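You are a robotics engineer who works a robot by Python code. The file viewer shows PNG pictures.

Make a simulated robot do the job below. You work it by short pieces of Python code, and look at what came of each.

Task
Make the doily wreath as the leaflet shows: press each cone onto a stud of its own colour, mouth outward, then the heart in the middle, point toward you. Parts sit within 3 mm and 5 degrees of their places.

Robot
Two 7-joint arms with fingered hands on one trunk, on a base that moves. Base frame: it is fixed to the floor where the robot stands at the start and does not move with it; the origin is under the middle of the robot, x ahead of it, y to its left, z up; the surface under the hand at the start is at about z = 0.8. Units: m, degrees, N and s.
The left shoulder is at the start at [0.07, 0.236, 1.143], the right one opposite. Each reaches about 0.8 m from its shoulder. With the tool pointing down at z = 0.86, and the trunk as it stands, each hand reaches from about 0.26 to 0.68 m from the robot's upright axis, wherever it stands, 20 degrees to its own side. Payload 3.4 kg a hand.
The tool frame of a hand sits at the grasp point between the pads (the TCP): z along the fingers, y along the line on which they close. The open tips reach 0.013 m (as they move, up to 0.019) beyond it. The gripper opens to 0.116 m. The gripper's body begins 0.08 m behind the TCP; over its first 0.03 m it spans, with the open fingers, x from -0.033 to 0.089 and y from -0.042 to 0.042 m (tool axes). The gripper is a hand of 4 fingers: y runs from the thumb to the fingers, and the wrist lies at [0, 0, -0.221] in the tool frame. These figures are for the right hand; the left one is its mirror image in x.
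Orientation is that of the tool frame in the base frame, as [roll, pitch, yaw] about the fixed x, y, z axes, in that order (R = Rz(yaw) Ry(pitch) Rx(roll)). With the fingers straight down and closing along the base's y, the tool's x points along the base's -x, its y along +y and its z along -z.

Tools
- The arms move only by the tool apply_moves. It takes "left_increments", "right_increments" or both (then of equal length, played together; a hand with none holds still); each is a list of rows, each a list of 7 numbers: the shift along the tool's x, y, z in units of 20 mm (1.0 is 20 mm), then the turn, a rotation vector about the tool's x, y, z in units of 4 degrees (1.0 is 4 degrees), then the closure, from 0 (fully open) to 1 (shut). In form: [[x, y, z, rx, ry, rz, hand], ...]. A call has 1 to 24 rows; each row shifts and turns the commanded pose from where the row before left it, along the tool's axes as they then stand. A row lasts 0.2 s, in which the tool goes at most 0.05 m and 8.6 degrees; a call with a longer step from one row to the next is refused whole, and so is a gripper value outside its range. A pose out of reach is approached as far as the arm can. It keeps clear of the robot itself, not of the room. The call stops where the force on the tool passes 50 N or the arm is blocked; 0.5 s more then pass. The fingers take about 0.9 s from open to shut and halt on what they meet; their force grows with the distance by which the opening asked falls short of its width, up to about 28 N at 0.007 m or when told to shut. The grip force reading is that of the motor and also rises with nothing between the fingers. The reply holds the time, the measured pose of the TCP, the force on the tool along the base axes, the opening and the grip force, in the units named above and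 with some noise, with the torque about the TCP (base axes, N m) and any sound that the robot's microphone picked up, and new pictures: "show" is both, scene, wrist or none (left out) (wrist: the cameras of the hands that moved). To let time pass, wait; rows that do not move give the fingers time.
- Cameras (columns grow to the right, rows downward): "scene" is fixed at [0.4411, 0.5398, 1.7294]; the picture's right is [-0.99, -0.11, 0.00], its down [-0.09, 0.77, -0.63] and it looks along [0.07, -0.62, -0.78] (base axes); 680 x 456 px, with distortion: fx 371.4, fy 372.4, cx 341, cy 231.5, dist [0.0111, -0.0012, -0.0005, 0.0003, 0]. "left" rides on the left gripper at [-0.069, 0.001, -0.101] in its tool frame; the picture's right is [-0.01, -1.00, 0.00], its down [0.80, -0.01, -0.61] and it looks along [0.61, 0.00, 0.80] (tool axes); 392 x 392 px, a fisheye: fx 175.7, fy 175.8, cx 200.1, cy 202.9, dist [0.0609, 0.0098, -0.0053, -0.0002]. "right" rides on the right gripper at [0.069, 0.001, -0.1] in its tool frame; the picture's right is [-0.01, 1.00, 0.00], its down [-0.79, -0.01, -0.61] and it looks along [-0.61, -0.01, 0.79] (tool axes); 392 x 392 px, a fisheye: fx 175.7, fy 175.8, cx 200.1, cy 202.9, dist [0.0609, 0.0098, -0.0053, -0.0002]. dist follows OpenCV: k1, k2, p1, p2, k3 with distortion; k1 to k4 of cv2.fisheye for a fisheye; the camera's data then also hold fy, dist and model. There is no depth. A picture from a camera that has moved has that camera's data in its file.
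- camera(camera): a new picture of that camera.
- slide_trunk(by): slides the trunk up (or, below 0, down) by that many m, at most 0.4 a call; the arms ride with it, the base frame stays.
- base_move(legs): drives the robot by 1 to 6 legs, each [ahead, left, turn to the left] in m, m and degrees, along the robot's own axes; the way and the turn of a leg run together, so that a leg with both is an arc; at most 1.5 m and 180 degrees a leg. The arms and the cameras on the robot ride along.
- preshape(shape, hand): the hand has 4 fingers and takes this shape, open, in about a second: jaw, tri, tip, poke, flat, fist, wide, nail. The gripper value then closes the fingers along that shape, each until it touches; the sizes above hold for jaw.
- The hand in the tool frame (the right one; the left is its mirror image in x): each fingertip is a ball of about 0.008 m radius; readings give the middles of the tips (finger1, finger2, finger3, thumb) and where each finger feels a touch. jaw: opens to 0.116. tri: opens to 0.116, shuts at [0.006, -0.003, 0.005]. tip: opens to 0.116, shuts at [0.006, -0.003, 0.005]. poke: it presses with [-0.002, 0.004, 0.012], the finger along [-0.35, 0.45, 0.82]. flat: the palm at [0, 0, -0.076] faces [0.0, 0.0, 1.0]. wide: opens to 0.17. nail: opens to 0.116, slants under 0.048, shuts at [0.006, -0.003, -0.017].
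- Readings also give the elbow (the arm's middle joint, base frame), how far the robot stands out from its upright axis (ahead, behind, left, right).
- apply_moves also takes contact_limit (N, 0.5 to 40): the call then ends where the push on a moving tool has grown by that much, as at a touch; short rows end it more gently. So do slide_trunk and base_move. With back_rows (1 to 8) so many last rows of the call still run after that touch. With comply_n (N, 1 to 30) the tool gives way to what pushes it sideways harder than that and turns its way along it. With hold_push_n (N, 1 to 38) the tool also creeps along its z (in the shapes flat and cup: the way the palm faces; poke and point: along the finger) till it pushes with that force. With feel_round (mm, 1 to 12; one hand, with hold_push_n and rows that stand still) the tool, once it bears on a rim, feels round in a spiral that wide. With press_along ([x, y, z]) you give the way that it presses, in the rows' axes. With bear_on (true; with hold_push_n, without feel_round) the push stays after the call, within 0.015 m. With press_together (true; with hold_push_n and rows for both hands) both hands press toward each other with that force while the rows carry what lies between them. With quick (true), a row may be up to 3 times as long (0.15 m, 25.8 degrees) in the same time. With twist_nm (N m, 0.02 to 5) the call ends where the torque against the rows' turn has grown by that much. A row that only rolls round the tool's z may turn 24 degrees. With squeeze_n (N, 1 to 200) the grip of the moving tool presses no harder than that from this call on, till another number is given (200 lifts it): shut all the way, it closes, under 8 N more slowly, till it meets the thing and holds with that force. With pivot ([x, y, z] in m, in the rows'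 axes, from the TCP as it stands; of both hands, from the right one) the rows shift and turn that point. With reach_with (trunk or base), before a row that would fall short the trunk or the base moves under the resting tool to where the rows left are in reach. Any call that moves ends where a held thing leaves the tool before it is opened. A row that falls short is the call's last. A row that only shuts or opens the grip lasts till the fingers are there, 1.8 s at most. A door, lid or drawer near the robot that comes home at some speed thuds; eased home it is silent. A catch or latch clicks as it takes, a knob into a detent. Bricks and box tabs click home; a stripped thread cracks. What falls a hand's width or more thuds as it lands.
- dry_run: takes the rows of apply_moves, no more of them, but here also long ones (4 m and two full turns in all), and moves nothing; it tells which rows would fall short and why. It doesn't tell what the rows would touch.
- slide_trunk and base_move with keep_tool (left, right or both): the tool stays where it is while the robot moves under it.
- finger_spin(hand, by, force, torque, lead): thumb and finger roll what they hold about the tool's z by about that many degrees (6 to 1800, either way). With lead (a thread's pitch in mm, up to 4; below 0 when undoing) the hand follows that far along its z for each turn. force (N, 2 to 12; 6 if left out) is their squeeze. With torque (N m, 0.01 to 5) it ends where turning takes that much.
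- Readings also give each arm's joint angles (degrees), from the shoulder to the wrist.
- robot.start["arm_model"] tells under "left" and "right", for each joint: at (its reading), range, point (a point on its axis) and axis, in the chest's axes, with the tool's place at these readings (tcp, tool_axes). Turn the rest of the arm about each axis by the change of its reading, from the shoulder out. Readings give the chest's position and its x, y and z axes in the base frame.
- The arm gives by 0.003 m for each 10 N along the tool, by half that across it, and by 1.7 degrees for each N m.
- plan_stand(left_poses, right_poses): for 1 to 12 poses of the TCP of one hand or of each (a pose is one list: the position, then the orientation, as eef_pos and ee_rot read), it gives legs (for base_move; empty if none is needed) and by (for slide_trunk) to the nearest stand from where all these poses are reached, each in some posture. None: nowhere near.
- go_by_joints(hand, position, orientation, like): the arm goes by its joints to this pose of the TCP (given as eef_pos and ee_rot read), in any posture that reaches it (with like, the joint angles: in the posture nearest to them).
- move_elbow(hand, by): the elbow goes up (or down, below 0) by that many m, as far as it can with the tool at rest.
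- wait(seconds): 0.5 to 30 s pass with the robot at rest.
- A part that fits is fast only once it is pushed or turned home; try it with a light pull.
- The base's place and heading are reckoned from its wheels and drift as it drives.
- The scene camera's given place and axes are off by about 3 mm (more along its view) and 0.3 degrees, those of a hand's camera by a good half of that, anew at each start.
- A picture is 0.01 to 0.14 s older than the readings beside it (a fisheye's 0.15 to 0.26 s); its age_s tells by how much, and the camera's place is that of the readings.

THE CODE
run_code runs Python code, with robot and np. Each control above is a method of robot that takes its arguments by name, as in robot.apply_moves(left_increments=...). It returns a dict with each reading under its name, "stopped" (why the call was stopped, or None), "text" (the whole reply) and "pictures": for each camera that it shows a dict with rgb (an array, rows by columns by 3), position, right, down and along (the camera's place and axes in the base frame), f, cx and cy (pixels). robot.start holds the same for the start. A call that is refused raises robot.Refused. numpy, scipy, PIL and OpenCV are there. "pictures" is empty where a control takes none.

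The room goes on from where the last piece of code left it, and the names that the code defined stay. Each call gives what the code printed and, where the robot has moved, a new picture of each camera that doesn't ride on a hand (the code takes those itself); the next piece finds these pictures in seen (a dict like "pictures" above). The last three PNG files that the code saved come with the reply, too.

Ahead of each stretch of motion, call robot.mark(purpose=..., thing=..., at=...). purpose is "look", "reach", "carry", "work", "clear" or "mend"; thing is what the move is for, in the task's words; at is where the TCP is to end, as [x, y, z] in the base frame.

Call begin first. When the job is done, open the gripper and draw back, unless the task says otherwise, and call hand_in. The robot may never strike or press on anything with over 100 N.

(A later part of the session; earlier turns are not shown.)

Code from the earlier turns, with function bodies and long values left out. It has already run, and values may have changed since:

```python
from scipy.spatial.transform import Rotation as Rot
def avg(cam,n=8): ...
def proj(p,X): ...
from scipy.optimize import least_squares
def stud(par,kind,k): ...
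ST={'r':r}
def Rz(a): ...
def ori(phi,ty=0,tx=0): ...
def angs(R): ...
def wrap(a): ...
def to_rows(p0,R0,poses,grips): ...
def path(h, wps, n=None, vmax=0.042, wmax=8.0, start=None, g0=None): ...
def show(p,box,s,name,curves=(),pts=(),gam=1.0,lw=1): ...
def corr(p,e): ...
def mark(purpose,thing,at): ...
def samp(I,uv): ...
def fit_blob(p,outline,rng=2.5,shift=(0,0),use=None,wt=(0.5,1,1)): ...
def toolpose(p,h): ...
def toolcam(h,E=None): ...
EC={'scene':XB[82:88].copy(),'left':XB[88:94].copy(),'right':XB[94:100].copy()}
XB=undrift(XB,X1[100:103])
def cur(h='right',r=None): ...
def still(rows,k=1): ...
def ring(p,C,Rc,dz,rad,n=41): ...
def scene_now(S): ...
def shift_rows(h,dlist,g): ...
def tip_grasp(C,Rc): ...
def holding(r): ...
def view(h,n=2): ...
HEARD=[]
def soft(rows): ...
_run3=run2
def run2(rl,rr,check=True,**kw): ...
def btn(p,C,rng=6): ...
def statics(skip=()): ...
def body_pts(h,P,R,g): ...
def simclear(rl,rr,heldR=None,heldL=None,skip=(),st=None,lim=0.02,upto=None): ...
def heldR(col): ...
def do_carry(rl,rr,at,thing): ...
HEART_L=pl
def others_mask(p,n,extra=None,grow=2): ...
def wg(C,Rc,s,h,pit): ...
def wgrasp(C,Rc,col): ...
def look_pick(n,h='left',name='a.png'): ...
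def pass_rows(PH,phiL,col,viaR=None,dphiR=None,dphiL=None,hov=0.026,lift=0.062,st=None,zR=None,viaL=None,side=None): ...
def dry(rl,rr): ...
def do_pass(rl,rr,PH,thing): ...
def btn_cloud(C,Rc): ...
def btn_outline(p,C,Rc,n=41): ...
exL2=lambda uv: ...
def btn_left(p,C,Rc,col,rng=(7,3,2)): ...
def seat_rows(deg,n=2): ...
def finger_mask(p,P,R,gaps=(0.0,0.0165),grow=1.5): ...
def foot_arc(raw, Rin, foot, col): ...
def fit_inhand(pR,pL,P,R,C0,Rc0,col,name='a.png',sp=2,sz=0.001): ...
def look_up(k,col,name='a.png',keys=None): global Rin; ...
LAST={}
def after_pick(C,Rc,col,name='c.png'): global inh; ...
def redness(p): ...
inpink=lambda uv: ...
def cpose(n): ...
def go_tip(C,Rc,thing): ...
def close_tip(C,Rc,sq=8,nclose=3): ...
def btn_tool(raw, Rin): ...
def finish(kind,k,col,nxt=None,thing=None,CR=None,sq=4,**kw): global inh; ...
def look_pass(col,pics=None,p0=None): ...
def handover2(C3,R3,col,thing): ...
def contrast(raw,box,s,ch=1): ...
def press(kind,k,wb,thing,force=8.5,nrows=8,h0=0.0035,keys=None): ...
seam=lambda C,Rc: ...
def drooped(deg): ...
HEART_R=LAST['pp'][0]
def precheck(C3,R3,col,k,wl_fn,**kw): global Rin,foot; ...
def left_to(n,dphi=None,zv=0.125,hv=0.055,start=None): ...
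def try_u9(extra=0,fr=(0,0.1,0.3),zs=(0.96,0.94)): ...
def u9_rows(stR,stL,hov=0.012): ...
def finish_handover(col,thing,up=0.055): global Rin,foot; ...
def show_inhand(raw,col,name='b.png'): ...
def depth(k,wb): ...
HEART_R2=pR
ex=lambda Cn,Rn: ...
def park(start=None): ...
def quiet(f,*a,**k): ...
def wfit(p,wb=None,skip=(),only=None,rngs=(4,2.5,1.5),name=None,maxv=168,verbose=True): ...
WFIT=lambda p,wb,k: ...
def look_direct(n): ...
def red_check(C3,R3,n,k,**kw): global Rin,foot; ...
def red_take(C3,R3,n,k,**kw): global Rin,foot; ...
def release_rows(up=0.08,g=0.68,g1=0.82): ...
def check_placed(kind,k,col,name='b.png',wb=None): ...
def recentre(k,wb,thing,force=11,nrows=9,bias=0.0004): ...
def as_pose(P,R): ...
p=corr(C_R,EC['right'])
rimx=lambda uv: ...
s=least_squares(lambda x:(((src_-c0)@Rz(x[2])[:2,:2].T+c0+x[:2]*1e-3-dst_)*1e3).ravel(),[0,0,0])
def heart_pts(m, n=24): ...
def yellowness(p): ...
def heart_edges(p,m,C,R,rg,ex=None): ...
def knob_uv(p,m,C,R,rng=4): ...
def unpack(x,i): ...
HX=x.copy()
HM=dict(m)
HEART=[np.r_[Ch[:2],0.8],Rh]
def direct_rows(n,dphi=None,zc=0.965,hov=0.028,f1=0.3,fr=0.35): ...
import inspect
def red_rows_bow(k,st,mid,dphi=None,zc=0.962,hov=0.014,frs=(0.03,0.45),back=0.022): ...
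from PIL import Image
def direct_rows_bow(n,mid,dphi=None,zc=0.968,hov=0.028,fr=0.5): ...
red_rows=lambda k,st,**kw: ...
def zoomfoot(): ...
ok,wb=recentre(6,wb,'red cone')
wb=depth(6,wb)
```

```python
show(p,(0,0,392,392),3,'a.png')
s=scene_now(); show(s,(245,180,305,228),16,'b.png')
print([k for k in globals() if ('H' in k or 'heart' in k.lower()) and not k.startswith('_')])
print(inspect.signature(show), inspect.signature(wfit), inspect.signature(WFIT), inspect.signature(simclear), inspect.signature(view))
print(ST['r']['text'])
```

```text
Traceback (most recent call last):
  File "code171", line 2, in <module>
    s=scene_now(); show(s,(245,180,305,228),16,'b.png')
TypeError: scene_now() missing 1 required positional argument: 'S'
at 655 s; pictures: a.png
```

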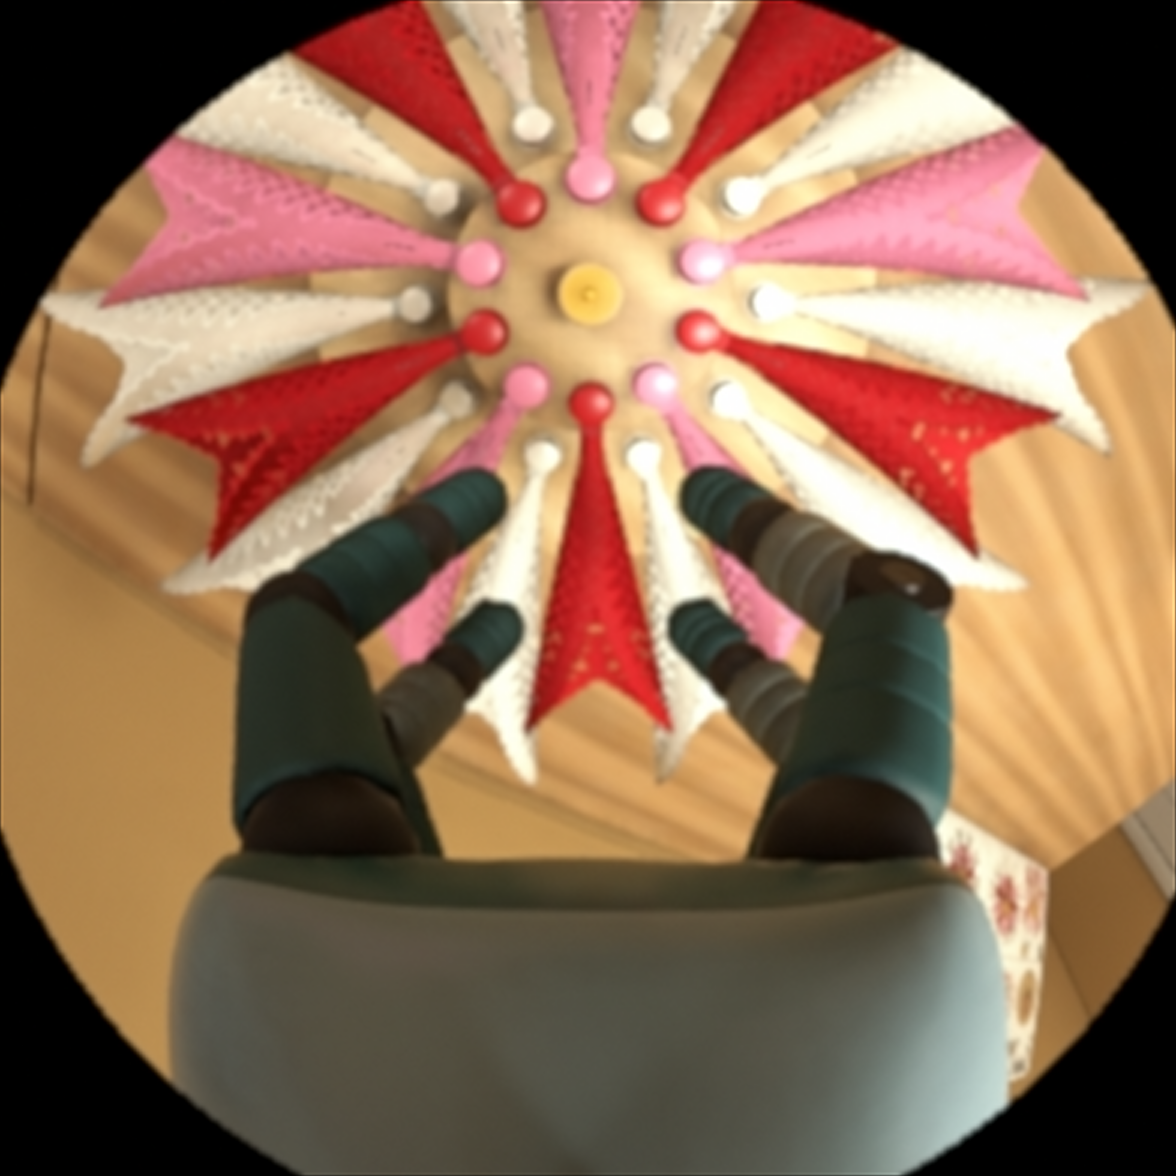

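```python
s=avg('scene',6); show(s,(245,180,305,228),16,'b.png')
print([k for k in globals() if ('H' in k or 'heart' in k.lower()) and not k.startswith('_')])
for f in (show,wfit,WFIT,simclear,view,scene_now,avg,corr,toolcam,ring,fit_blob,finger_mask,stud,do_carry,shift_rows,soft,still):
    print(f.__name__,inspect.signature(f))
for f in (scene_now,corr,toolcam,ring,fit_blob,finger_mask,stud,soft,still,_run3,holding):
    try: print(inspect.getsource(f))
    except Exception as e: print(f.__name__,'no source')
print(ST['r']['text'])
```

```text
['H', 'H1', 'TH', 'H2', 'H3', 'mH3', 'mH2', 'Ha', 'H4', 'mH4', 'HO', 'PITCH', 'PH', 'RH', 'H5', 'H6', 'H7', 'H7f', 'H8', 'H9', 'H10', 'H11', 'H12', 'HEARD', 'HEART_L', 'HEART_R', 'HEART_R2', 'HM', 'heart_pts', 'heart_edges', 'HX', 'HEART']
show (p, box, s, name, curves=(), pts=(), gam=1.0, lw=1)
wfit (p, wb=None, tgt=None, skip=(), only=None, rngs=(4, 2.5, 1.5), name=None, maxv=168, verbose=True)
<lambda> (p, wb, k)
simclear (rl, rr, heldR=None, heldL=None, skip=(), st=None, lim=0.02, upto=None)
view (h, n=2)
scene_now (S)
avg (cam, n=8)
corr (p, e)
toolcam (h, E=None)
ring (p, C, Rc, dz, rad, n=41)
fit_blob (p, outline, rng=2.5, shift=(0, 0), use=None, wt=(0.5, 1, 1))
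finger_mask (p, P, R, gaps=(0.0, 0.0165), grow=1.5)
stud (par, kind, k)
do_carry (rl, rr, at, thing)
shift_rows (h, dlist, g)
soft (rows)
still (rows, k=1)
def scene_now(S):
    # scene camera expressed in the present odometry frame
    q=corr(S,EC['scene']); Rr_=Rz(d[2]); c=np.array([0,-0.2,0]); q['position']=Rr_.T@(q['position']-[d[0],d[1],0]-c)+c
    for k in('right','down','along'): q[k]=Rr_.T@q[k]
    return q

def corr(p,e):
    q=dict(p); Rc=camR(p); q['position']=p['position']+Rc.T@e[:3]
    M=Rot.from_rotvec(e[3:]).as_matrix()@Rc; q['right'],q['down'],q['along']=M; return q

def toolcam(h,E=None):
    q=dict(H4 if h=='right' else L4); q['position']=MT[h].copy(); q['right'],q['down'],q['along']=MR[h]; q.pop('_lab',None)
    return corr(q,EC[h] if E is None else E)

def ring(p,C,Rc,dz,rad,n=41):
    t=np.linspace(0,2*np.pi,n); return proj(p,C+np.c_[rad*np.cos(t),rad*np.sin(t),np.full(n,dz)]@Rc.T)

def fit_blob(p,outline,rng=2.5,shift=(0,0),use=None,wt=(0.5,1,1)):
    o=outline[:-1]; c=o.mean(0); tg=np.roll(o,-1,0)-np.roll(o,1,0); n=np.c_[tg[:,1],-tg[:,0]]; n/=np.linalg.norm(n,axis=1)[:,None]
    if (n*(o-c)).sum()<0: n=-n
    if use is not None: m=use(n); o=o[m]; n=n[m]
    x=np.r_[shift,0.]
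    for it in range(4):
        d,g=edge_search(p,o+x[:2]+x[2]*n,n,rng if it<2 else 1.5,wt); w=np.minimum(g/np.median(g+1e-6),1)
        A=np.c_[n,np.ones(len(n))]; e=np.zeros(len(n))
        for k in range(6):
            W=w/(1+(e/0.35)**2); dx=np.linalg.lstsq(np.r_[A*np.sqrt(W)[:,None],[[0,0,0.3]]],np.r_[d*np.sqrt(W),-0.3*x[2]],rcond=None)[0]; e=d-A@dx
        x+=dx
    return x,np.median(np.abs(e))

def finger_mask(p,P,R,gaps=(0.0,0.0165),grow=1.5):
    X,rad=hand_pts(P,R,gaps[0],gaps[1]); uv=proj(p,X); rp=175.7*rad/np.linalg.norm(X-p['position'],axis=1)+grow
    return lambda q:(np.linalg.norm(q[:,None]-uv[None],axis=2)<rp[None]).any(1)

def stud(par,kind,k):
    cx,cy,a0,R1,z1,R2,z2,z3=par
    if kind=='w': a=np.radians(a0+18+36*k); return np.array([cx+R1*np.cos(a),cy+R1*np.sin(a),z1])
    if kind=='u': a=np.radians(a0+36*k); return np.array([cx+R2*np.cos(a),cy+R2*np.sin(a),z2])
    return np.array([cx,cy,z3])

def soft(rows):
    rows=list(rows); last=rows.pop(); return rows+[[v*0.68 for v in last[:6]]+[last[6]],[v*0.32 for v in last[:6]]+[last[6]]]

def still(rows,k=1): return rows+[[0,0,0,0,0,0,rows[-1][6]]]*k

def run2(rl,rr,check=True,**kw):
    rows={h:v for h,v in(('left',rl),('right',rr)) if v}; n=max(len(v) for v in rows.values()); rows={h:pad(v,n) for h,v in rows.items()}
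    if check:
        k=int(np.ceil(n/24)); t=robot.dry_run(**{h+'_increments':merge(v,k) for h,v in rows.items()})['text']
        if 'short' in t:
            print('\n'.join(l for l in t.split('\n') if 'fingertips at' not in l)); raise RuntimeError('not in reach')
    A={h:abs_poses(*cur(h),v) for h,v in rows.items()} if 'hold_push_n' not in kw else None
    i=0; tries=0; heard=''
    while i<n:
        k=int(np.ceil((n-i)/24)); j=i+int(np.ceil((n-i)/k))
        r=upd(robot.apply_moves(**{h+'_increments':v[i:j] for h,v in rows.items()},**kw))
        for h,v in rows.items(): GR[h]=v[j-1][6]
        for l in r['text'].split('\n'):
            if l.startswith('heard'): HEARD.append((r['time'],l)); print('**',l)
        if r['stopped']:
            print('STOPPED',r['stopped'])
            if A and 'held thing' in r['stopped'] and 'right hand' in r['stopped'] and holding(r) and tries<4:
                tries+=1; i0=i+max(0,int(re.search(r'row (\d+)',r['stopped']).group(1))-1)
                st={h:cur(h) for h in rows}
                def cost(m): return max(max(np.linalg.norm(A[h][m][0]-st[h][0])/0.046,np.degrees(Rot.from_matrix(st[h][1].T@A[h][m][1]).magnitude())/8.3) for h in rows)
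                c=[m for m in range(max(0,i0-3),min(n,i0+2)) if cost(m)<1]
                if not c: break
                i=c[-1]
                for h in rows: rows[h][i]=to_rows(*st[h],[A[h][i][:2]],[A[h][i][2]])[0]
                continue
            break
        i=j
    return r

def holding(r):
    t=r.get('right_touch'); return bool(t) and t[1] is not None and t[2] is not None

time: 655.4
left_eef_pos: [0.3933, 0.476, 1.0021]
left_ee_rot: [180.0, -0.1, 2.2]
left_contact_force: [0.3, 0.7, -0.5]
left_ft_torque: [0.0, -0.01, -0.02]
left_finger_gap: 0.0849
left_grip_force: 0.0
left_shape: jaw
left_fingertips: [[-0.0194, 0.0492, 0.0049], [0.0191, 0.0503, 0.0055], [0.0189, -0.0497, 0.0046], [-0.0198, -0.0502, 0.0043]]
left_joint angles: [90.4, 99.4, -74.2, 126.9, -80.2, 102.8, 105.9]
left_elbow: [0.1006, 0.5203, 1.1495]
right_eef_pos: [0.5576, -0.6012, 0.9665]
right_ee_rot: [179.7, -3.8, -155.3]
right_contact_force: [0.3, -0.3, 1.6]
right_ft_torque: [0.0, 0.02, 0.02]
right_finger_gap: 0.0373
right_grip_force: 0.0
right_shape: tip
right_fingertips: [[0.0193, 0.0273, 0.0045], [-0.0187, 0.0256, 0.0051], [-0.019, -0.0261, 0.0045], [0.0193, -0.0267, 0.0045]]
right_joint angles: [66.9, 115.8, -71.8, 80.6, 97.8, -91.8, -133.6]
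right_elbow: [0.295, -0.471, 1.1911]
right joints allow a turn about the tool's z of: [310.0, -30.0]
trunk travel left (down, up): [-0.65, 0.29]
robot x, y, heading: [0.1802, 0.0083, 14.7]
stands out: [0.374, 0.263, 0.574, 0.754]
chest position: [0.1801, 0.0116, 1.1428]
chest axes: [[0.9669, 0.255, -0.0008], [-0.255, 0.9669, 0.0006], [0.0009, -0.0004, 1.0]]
at 655 s; pictures: b.png
```

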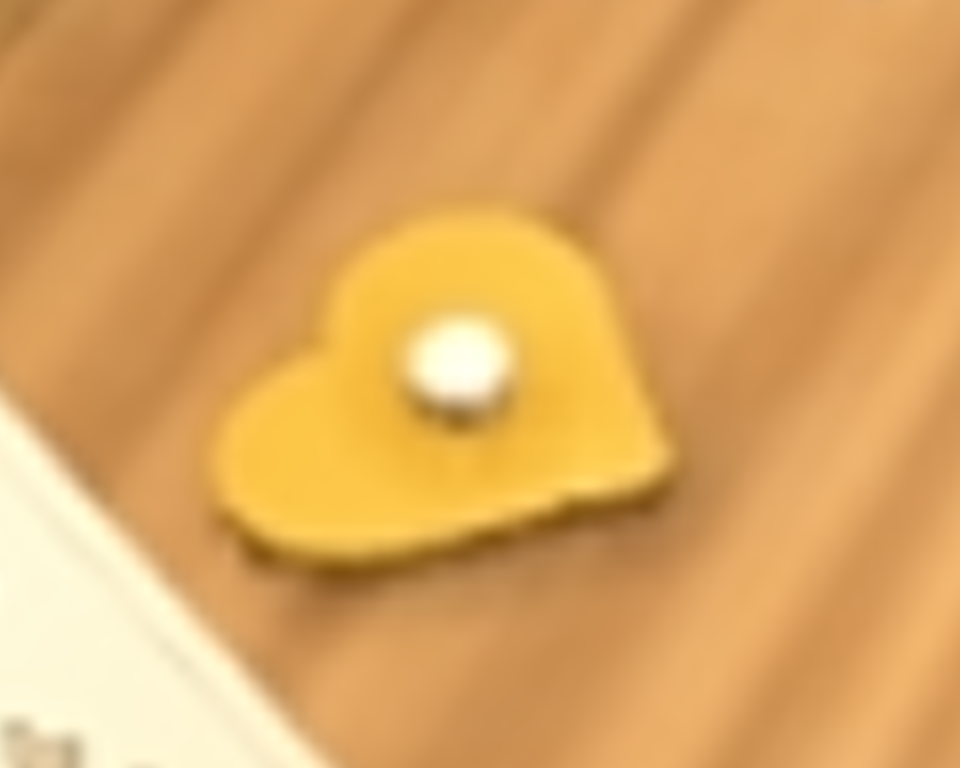

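```python
print(type(HEART_L),type(HEART_R),type(HEART_R2),type(HX))
ims=[]
for nm,q in (('L',HEART_L),('R',HEART_R),('R2',HEART_R2)):
    try:
        uv=proj(q,HEART[0]+[0,0,0.01])[0]; print(nm,uv,q['position'],np.linalg.norm(q['position']-HEART[0]))
        x0,y0=int(uv[0])-45,int(uv[1])-45
        show(q,(x0,y0,x0+90,y0+90),7,'a.png'); ims.append(np.array(Image.open('a.png')))
    except Exception as e: print(nm,e)
Image.fromarray(np.hstack(ims)).save('a.png')
```

```text
<class 'dict'> <class 'dict'> <class 'dict'> <class 'numpy.ndarray'>
L [284.74346109  70.42743527] [ 0.68362348 -0.20134007  1.04432077] 0.26808169561095985
R [160.08585246  93.32906564] [ 0.73496231 -0.33084436  1.07604282] 0.28113465268747123
R2 [153.73907742  95.83908988] [ 0.7321003  -0.34052099  1.07533648] 0.28250713782694975
at 655 s; pictures: a.png
```

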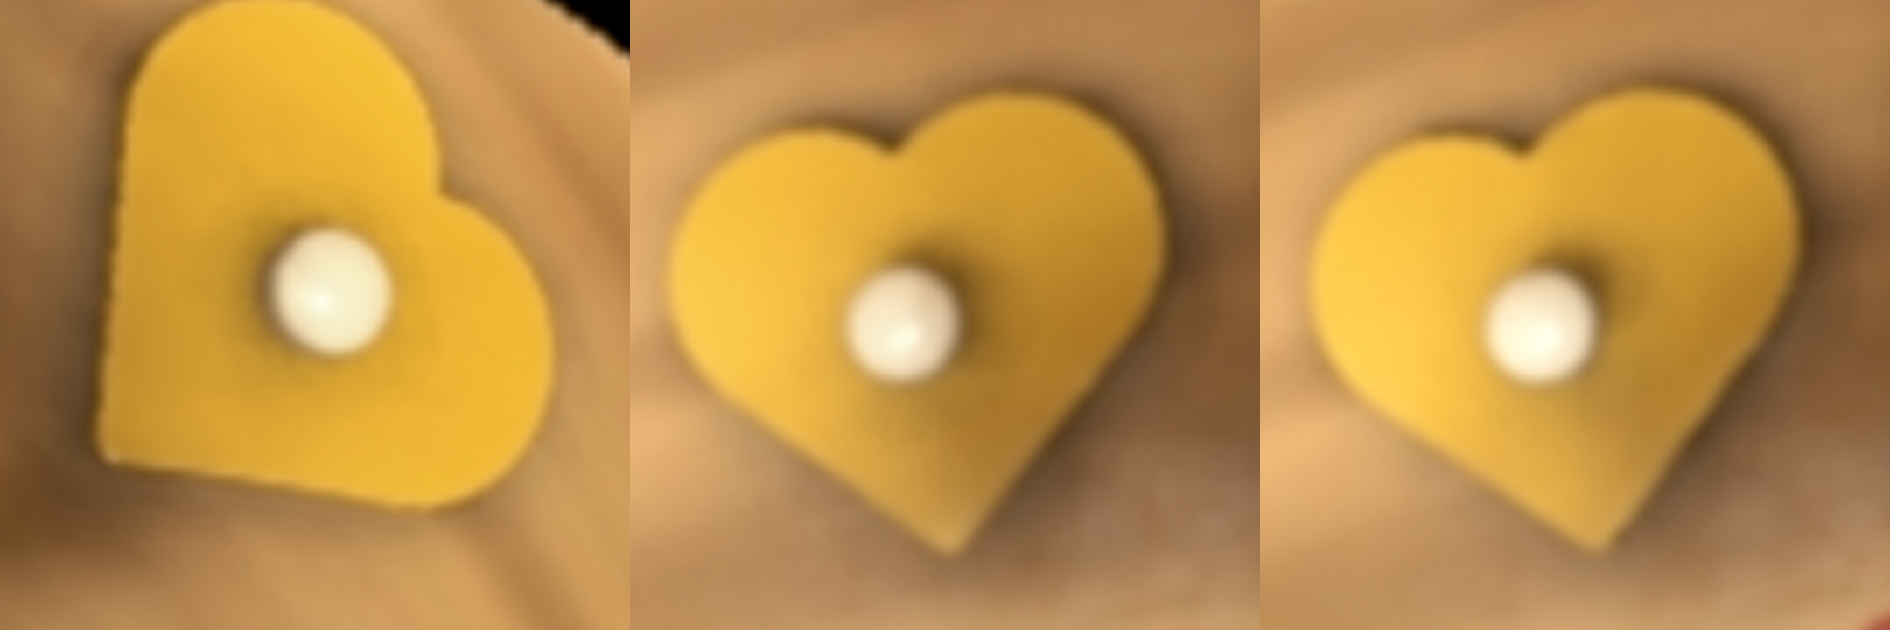

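```python
HP=-2.0
def heart_grasp(C,Rh,zc=0.0155):
    yaw=np.degrees(np.arctan2(Rh[1,0],Rh[0,0])); R=ori(yaw,HP); return np.r_[C[:2],C[2]+zc]-R@np.array([0.0192,0,0.0045]),R
Pg,Rg=heart_grasp(*HEART); P,R=cur('right'); a0=angs(R); a1=angs(Rg); dR=wrap(a1[0]-a0[0]); print(Pg,a1,dR)
dv=P-Pg; dv[2]=0; L=np.linalg.norm(dv); dv/=L
q1=P-dv*0.5*L; q1[2]=0.968; q2=Pg+dv*0.035; q2[2]=0.915
W=[(q1,[a0[0]+0.55*dR,1,0],0.66,0.55*dR),(q2,[a1[0]-0.04*dR,a1[1],0],0.64,0.41*dR),(Pg+[0,0,0.045],a1,0.64,0.04*dR)]
rr=soft(path('right',W,start=(P,R))[0]); b=simclear(None,rr,lim=0.05); print(len(rr),dry(None,rr))
Pe=stud(wb,'c',0)+[0,0,0.03]; 
rr2=rr+to_rows(Pg+[0,0,0.045],Rg,[(Pg,Rg)],[0.64]); print(dry(None,rr2))
print(wb, XB[74:82])
```

```text
[ 0.77613261 -0.28866703  0.82066733] [162.13672485  -2.           0.        ] -42.46156634503984
rows 13 clearances mm: {'right/u6': (44, 3.0), 'right/u7': (46, 2.3)}
every row is in reach
13 True
every row is in reach
True
[  0.50140935  -0.62498965 167.81363416   0.08270192   0.8078856    0.04248518   0.86112989   0.88058798] [  0.5024665   -0.62571056 168.03513966   0.08270192   0.80782299   0.04248518   0.86106728   0.88052537]
at 655 s; pictures: scene
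```

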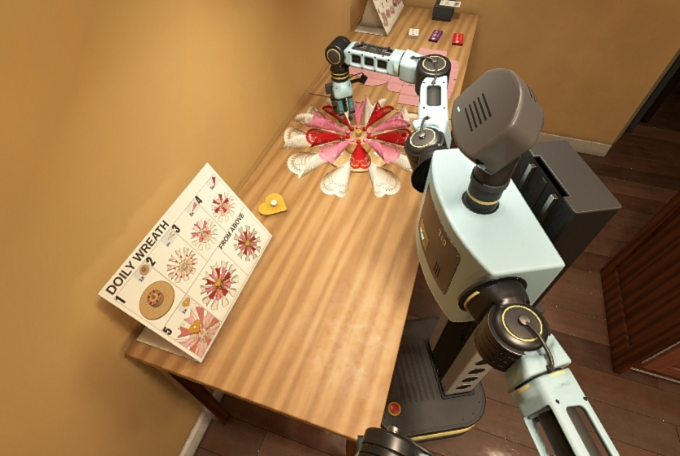

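```python
REF1=avg('right',8); REF1P=toolpose(REF1,'right'); wbR=WFIT(corr(REF1,EC['right']),wb,6); REF0=(LAST['raw'],LAST['pre'])
mark('reach','heart',Pg); r=run2(None,still(rr,2)); print(r['stopped'],r['right_joint angles'],r['right_fingertips'],r['right_contact_force'])
HV1=avg('right',6); p=corr(HV1,EC['right'])
X,N=heart_pts(HM); cv=[proj(p,HEART[0]+np.c_[X,np.full(len(X),HM['zt'])]@HEART[1].T),ring(p,HEART[0],HEART[1],HM['kz'],HM['kr'])]
show(p,(110,40,290,220),6,'a.png',cv); show(p,(110,40,290,220),6,'b.png')
```

```text
wfit [-0.    0.63  1.39  0.17 -0.58  0.04] n 237 rms 0.58
None [62.8, 67.7, -63.9, 82.6, 78.6, -87.6, -44.6] [[0.0185, 0.0291, 0.0052], [-0.019, 0.0278, 0.0051], [-0.0192, -0.0277, 0.0052], [0.0196, -0.0279, 0.0035]] [0.1, -0.9, 0.3]
at 659 s; pictures: scene, a.png, b.png
```

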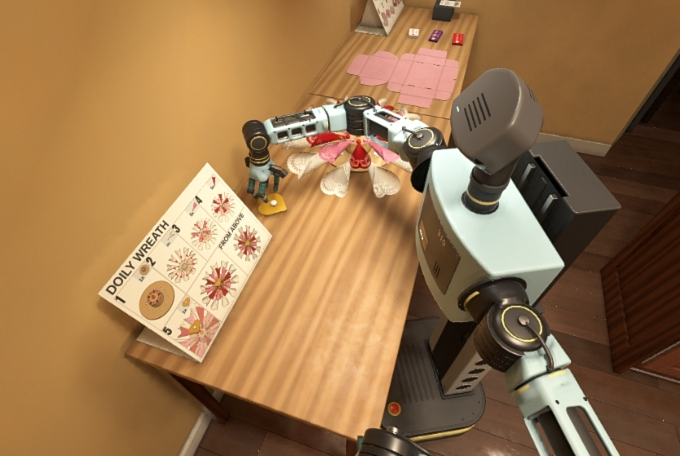

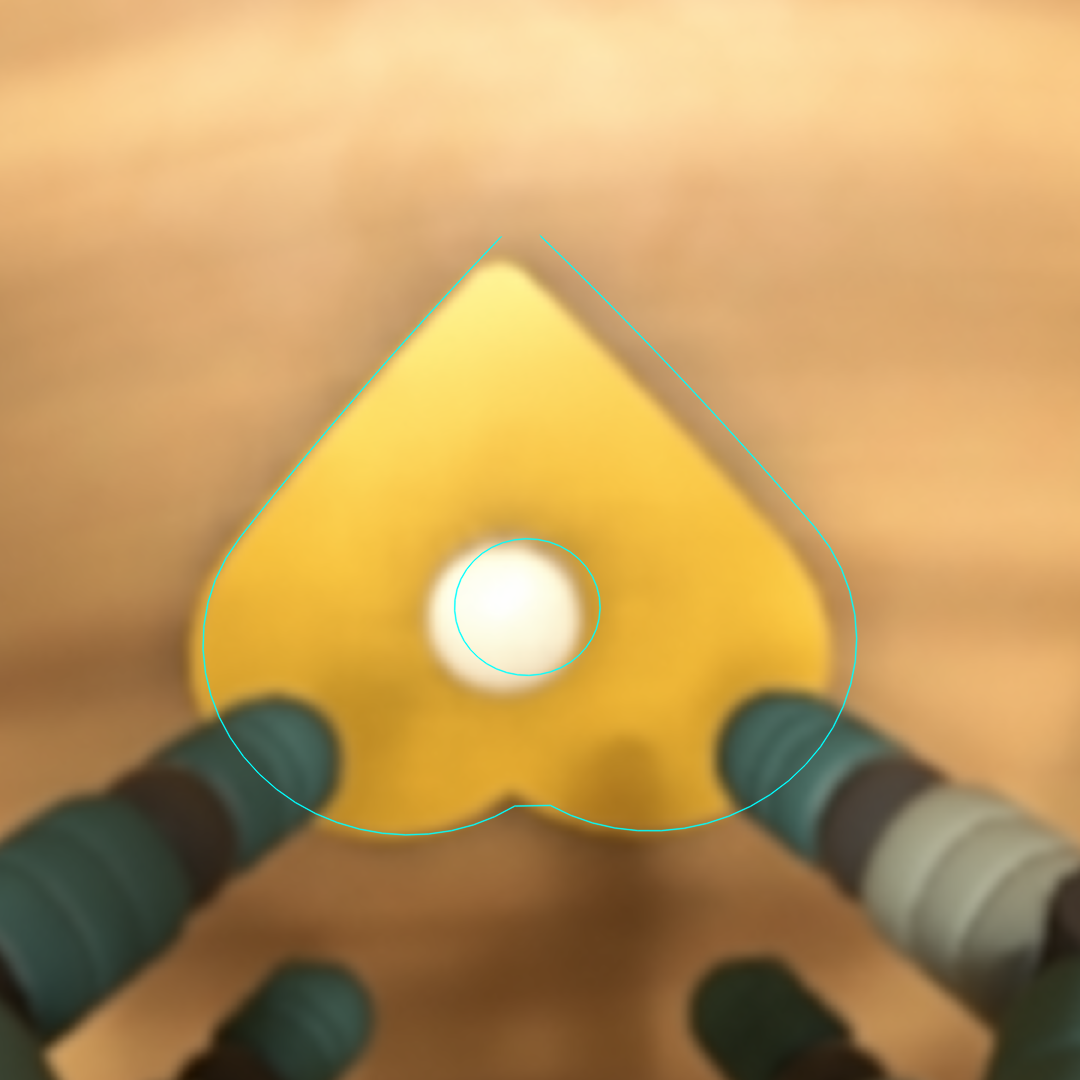

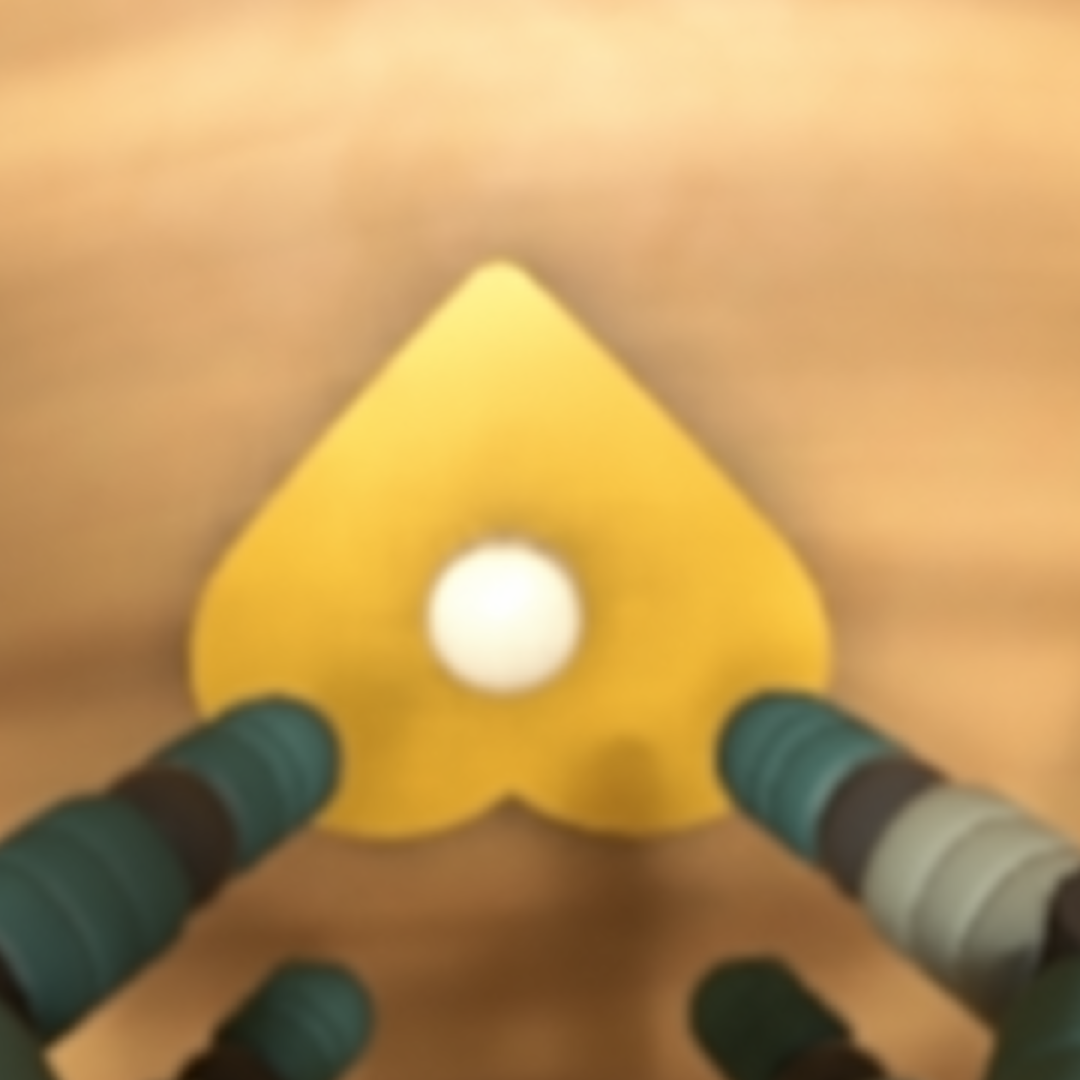

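```python
def sph_outline(p,C,r,n=41,rz=None):
    rz=rz or r; S=np.array([1,1,r/rz]); v=(C-p['position'])*S; D=np.linalg.norm(v); v/=D; a=np.cross(v,[1,0,0]); a/=np.linalg.norm(a); b=np.cross(v,a); t=np.linspace(0,2*np.pi,n)
    return proj(p,C+(-v*r*r/D+r*np.sqrt(1-(r/D)**2)*(np.outer(np.cos(t),a)+np.outer(np.sin(t),b)))/S)
def knob_edges(p,C,r,rg,ex=None,rz=None):
    uv=sph_outline(p,C,r,33,rz)[:-1]; nn=uv-uv.mean(0); nn/=np.linalg.norm(nn,axis=1)[:,None]
    B=(p['rgb'][...,2:3].astype(np.float32)/255)**1.0*255
    t=np.arange(-rg-1,rg+1+1e-6,0.25); q=uv[:,None]+t[None,:,None]*nn[:,None]; v=samp(B,q)[...,0]; g=v[:,:-8]-v[:,8:]; tt=t[4:-4]; am=g.argmax(1); k=np.clip(am,1,len(tt)-2); i=np.arange(len(uv))
    a,b,c=g[i,k-1],g[i,k],g[i,k+1]; off=np.clip(0.5*(a-c)/np.minimum(a-2*b+c,-1e-9),-1,1); ok=(am>0)&(am<len(tt)-1)&(b>15)
    if ex is not None: ok&=~ex(uv)
    return ok,uv+(tt[k]+0.25*off)[:,None]*nn,nn
p1=corr(HV1,EC['right']); P1,R1_=toolpose(HV1,'right'); ex1=finger_mask(p1,P1,R1_,gaps=(0.041,0.041),grow=3)
sc=scene_now(s)
V=[(HEART_L,None),(HEART_R,None),(HEART_R2,None),(sc,None),(p1,ex1)]
def hfit_multi(V,m0,poses0,iters=(6,3,2,1.5),kr0=0.0115):
    keys=['lx','ly','r','tip','kz']; x=np.r_[[m0[k]*1e3 for k in keys],kr0*1e3,kr0*1e3,np.zeros(6*len(V))]
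    def un(x):
        m=dict(m0); m.update({k:x[i]*1e-3 for i,k in enumerate(keys)}); m['kr']=x[5]*1e-3; m['krz']=x[6]*1e-3
        return m,[(poses0[i][0]+x[7+6*i:10+6*i]*1e-3,Rot.from_rotvec(np.radians(x[10+6*i:13+6*i])).as_matrix()@poses0[i][1]) for i in range(len(V))]
    for rg in iters:
        m,ps=un(x); E=[(heart_edges(p,m,*ps[i],rg,ex),knob_edges(p,ps[i][0]+ps[i][1]@[0,0,m['kz']],m['kr'],min(rg,4) if p is not sc else 1.5,ex,m['krz'])) for i,(p,ex) in enumerate(V)]
        def res(x):
            m,ps=un(x); X,N=heart_pts(m); X3=np.c_[X,np.full(len(X),m['zt'])]; out=[]
            for i,(p,ex) in enumerate(V):
                (ok,q,nn),(ok2,q2,n2)=E[i]; out.append((((proj(p,ps[i][0]+X3@ps[i][1].T)-q)*nn).sum(1))[ok]/0.4)
                out.append((((sph_outline(p,ps[i][0]+ps[i][1]@[0,0,m['kz']],m['kr'],33,m['krz'])[:-1]-q2)*n2).sum(1))[ok2]/0.4)
                out.append(x[7+6*i:13+6*i]/[8,8,1.0,0.3,0.3,5])
            return np.concatenate(out)
        so=least_squares(res,x,loss='soft_l1'); x=so.x
    J=so.jac; sd=np.sqrt(np.diag(np.linalg.inv(J.T@J)))
    print(dict(zip(keys+['kr','krz'],x[:7].round(2))),'sd',sd[:7].round(2),'rms',np.sqrt((so.fun**2).mean()).round(2)); print(x[7:].reshape(-1,6).round(2))
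    return (*un(x),E)
C0=HEART[0]; poses0=[(C0,HEART[1])]*4+[(C0+HEART[1]@[-0.002,0.003,0],HEART[1])]
uvk=proj(p1,poses0[4][0]+[0,0,0.0177]); print(uvk, (110+504/6,40+616/6))
m2,ps,E=hfit_multi(V,HM,poses0)
ims=[]
for i,(q,ex) in enumerate(V):
    if i in (2,): continue
    X,N=heart_pts(m2); cv=[proj(q,ps[i][0]+np.c_[X,np.full(len(X),m2['zt'])]@ps[i][1].T),sph_outline(q,ps[i][0]+ps[i][1]@[0,0,m2['kz']],m2['kr'],41,m2['krz'])]
    uv=proj(q,ps[i][0])[0]; hw,z=((20,15) if i==3 else (60,5) if i==4 else (50,6)); x0,y0=int(uv[0])-hw,int(uv[1])-hw
    show(q,(x0,y0,x0+2*hw,y0+2*hw),z,'a.png',cv); ims.append(np.array(Image.open('a.png')))
Image.fromarray(np.vstack([np.hstack(ims[:2]),np.hstack(ims[2:])])).save('a.png')
```

```text
[[193.9938764  143.19247584]] (194.0, 142.66666666666669)
{'lx': np.float64(-14.34), 'ly': np.float64(21.52), 'r': np.float64(32.72), 'tip': np.float64(53.93), 'kz': np.float64(19.3), 'kr': np.float64(10.94), 'krz': np.float64(4.09)} sd [0.19 0.17 0.2  0.36 0.37 0.09 1.48] rms 0.82
[[ 3.78  3.18 -4.02 -0.68 -0.04  0.11]
 [ 2.37  7.43 -2.26  0.02  0.89  0.15]
 [ 2.66  6.29 -1.74  0.01  0.74  0.27]
 [-2.53 -0.18  3.06 -3.63 -0.39 -1.11]
 [ 0.17 -0.62 -2.25 -0.51 -0.68 -0.39]]
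at 659 s; pictures: a.png
```

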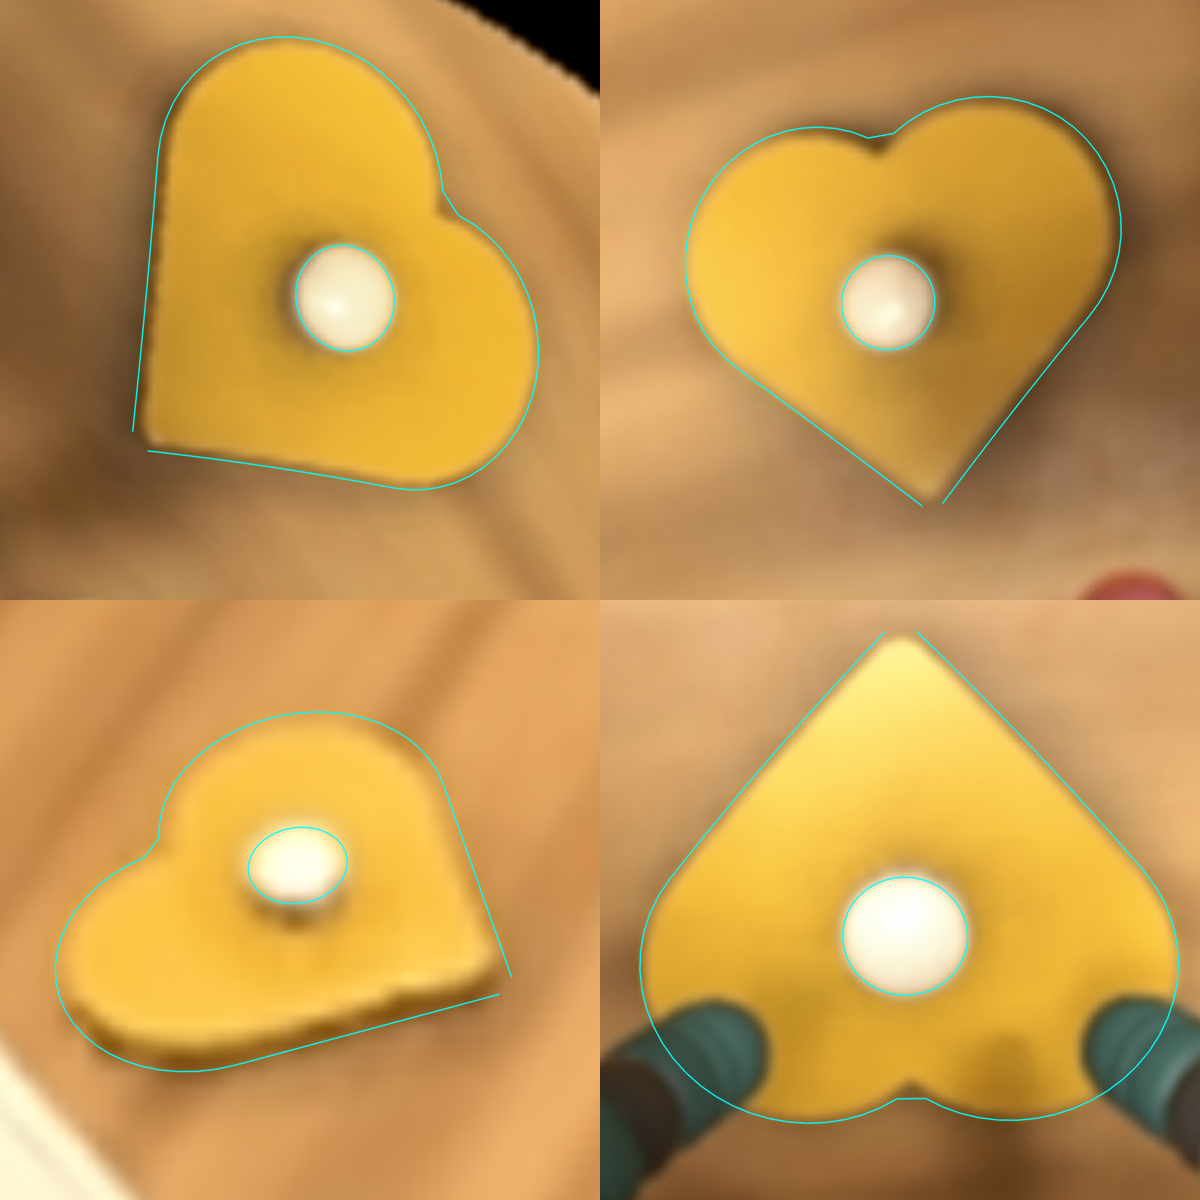

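```python
def unmix(p,uv,nn,rg,d=3.0,mind=18):
    I=p['rgb'].astype(np.float32); off=np.zeros(len(uv)); ok=np.ones(len(uv),bool)
    if rg>2:
        t=np.arange(-rg-1,rg+1+1e-6,0.25); v=samp(I,uv[:,None]+t[None,:,None]*nn[:,None]); g=np.linalg.norm(v[:,:-8]-v[:,8:],axis=2); off=t[4:-4][g.argmax(1)]
    for it in range(3):
        t=np.linspace(-d,d,25); v=samp(I,uv[:,None]+(off[:,None]+t[None])[...,None]*nn[:,None]); ci=v[:,:3].mean(1); co=v[:,-3:].mean(1); dc=ci-co; D=np.linalg.norm(dc,axis=1)
        a=np.clip(((v-co[:,None])*dc[:,None]).sum(2)/np.maximum(D**2,1)[:,None],-0.1,1.1); off=off+np.clip((a.mean(1)-0.5)*2*d*25/24,-1.5,1.5)
    ok=(D>mind)&(np.abs(off)<rg+0.5); return ok,uv+off[:,None]*nn,nn
def heart_edges2(p,m,C,R,rg,ex=None):
    X,N=heart_pts(m); X3=np.c_[X,np.full(len(X),m['zt'])]; uv=proj(p,C+X3@R.T); n=proj(p,C+(X3+np.c_[N,0*N[:,0]]*0.001)@R.T)-uv
    tg=proj(p,C+(X3+np.c_[-N[:,1],N[:,0],0*N[:,0]]*0.001)@R.T)-uv; nn=np.c_[tg[:,1],-tg[:,0]]; nn/=np.linalg.norm(nn,axis=1)[:,None]; nn*=np.sign((nn*n).sum(1))[:,None]
    ok,q,nn=unmix(p,uv,nn,rg); ok&=(X[:,0]<m['tip']-0.008)&~((X[:,0]<0)&(np.abs(X[:,1])<0.007))
    if ex is not None: ok&=~ex(uv)
    return ok,q,nn
def knob_edges2(p,C,r,rg,ex=None,rz=None):
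    uv=sph_outline(p,C,r,33,rz)[:-1]; nn=uv-uv.mean(0); nn/=np.linalg.norm(nn,axis=1)[:,None]; ok,q,nn=unmix(p,uv,nn,rg,d=2.5)
    if ex is not None: ok&=~ex(uv)
    return ok,q,nn
heart_edges0,knob_edges0=heart_edges,knob_edges; heart_edges,knob_edges=heart_edges2,knob_edges2
V3=[V[0],V[1],V[2],V[4]]; pz=[(np.r_[ps[i][0][:2],0.8],HEART[1]) for i in (0,1,2,4)]
m3,ps3,E=hfit_multi(V3,dict(m2,r=0.0315,tip=0.0525,zt=0.005),pz,iters=(2,2,1.5))
q=p1; i=3
X,N=heart_pts(m3); cv=[proj(q,ps3[i][0]+np.c_[X,np.full(len(X),m3['zt'])]@ps3[i][1].T),sph_outline(q,ps3[i][0]+ps3[i][1]@[0,0,m3['kz']],m3['kr'],41,m3['krz'])]
show(q,(130,70,260,190),8,'a.png',cv); print(ps3[3][0],np.degrees(np.arctan2(ps3[3][1][1,0],ps3[3][1][0,0])))
show(s,(262,192,286,214),32,'b.png')
```

```text
{'lx': np.float64(-13.61), 'ly': np.float64(21.57), 'r': np.float64(30.05), 'tip': np.float64(50.79), 'kz': np.float64(17.93), 'kr': np.float64(10.59), 'krz': np.float64(5.48)} sd [0.15 0.15 0.12 0.23 0.38 0.07 1.57] rms 0.33
[[-0.73  0.92 -0.68 -0.14 -0.1   0.2 ]
 [ 0.26 -0.   -0.23  0.09  0.07  0.35]
 [ 0.21  0.02  0.17  0.08  0.07  0.34]
 [-1.41  0.7   2.46 -0.08 -0.43 -0.27]]
[ 0.75776381 -0.28621154  0.80245922] 161.86755160185112
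at 659 s; pictures: a.png, b.png
```

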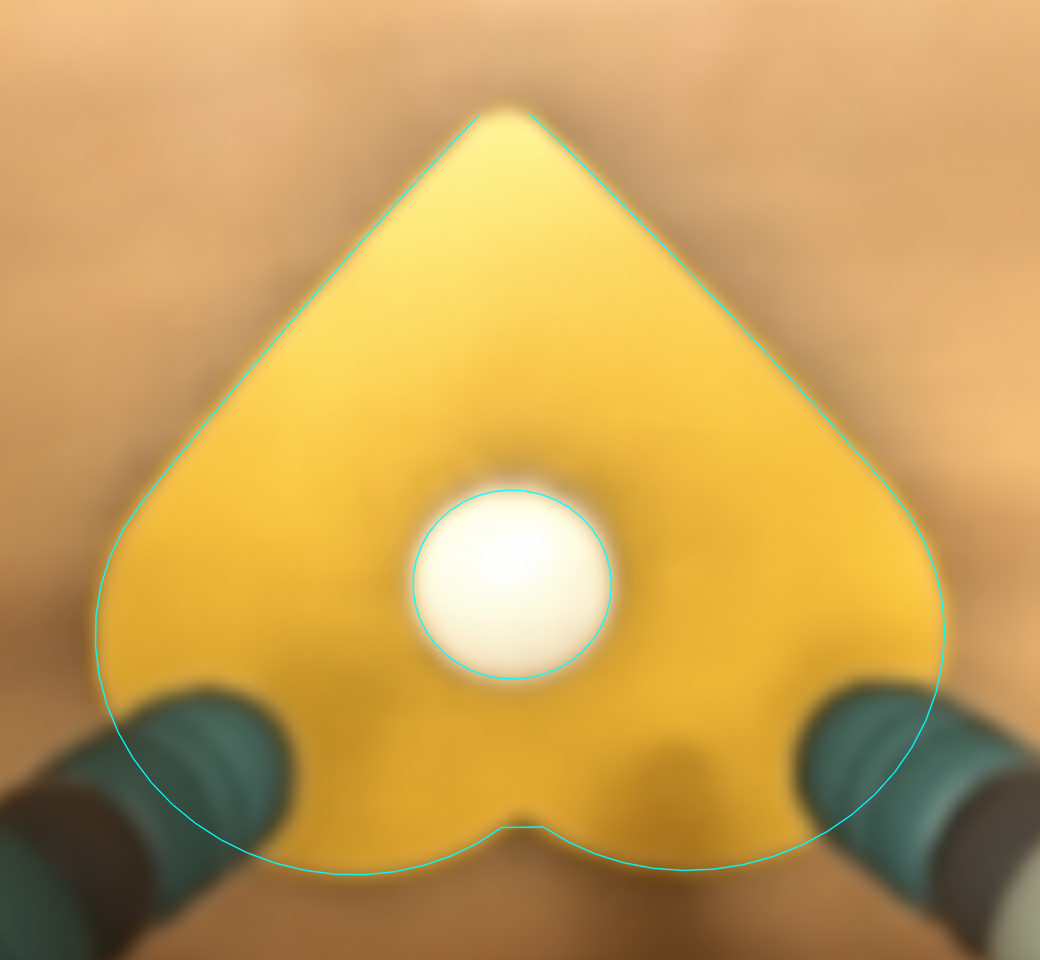

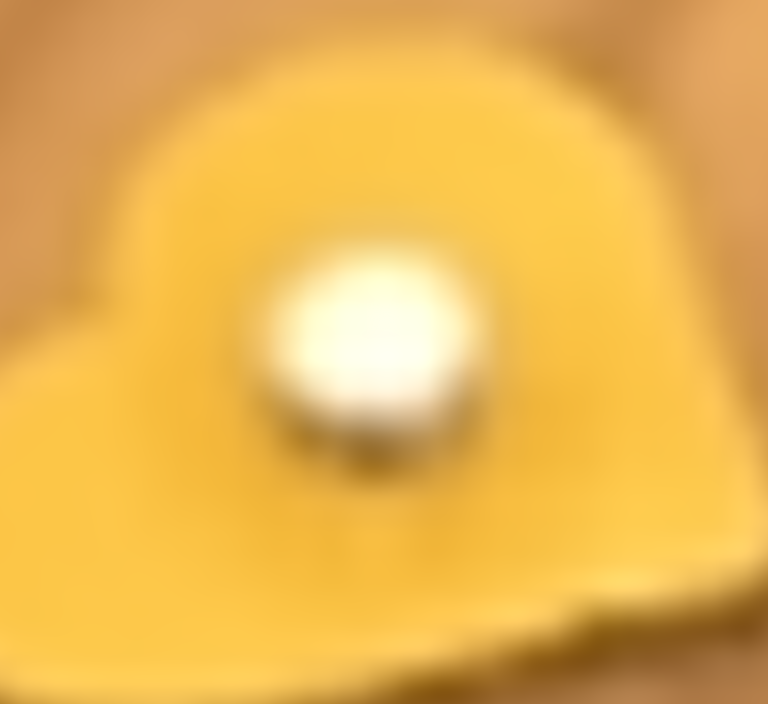

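```python
Ch=ps3[3][0].copy(); Rh=Rz(161.9)
Pg,Rg=heart_grasp(np.r_[Ch[:2],0.8],Rh,zc=0.023)
mark('reach','heart',Pg)
rows=still(soft(path('right',[(Pg,angs(Rg),0.68)],n=4)[0]),1)
r=run2(None,rows); print(r['stopped'],r['right_fingertips'],r['right_contact_force'],r.get('right_touch'))
HV2=avg('right',6); p2=corr(HV2,EC['right']); P2,R2_=toolpose(HV2,'right'); ex2=finger_mask(p2,P2,R2_,gaps=(0.037,0.037),grow=3)
V4=V3+[(p2,ex2)]; pz=[(np.r_[q[0][:2],0.8025],Rh) for q in ps3]+[(Ch,Rh)]
m4,ps4,E=hfit_multi(V4,m3,pz,iters=(4,2,2,1.5))
q=p2; i=4
X,N=heart_pts(m4); cv=[proj(q,ps4[i][0]+np.c_[X,np.full(len(X),m4['zt'])]@ps4[i][1].T),sph_outline(q,ps4[i][0]+ps4[i][1]@[0,0,m4['kz']],m4['kr'],41,m4['krz'])]
show(q,(110,70,290,240),6,'a.png',cv); print(ps4[3][0],ps4[4][0]); print('knob in tool',R2_.T@(ps4[4][0]+ps4[4][1]@[0,0,m4['kz']]-P2), P2, toolpose(HV1,'right')[0])
```

```text
None [[0.0192, 0.0254, 0.0037], [-0.0192, 0.0265, 0.005], [-0.0186, -0.0253, 0.0036], [0.0191, -0.026, 0.0042]] [-0.1, -0.8, 0.3] None
{'lx': np.float64(-13.45), 'ly': np.float64(21.26), 'r': np.float64(29.85), 'tip': np.float64(50.21), 'kz': np.float64(17.71), 'kr': np.float64(10.5), 'krz': np.float64(6.23)} sd [0.14 0.13 0.11 0.21 0.35 0.06 0.8 ] rms 0.34
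[[-0.75  0.74 -0.89 -0.13 -0.06  0.44]
 [-0.26 -0.51 -0.17  0.1   0.09  0.59]
 [-0.29 -0.59  0.22  0.09  0.09  0.57]
 [-0.48  0.2   1.45 -0.06 -0.35 -0.04]
 [-1.73  0.41  0.09 -0.06 -0.17  0.04]]
[ 0.75728309 -0.28600716  0.80394994] [ 0.75603771 -0.28580317  0.80255077]
knob in tool [0.02058589 0.00112041 0.00643548] [ 0.7749737  -0.29312674  0.82746843] [ 0.77743175 -0.29020817  0.86602938]
at 660 s; pictures: scene, a.png
```

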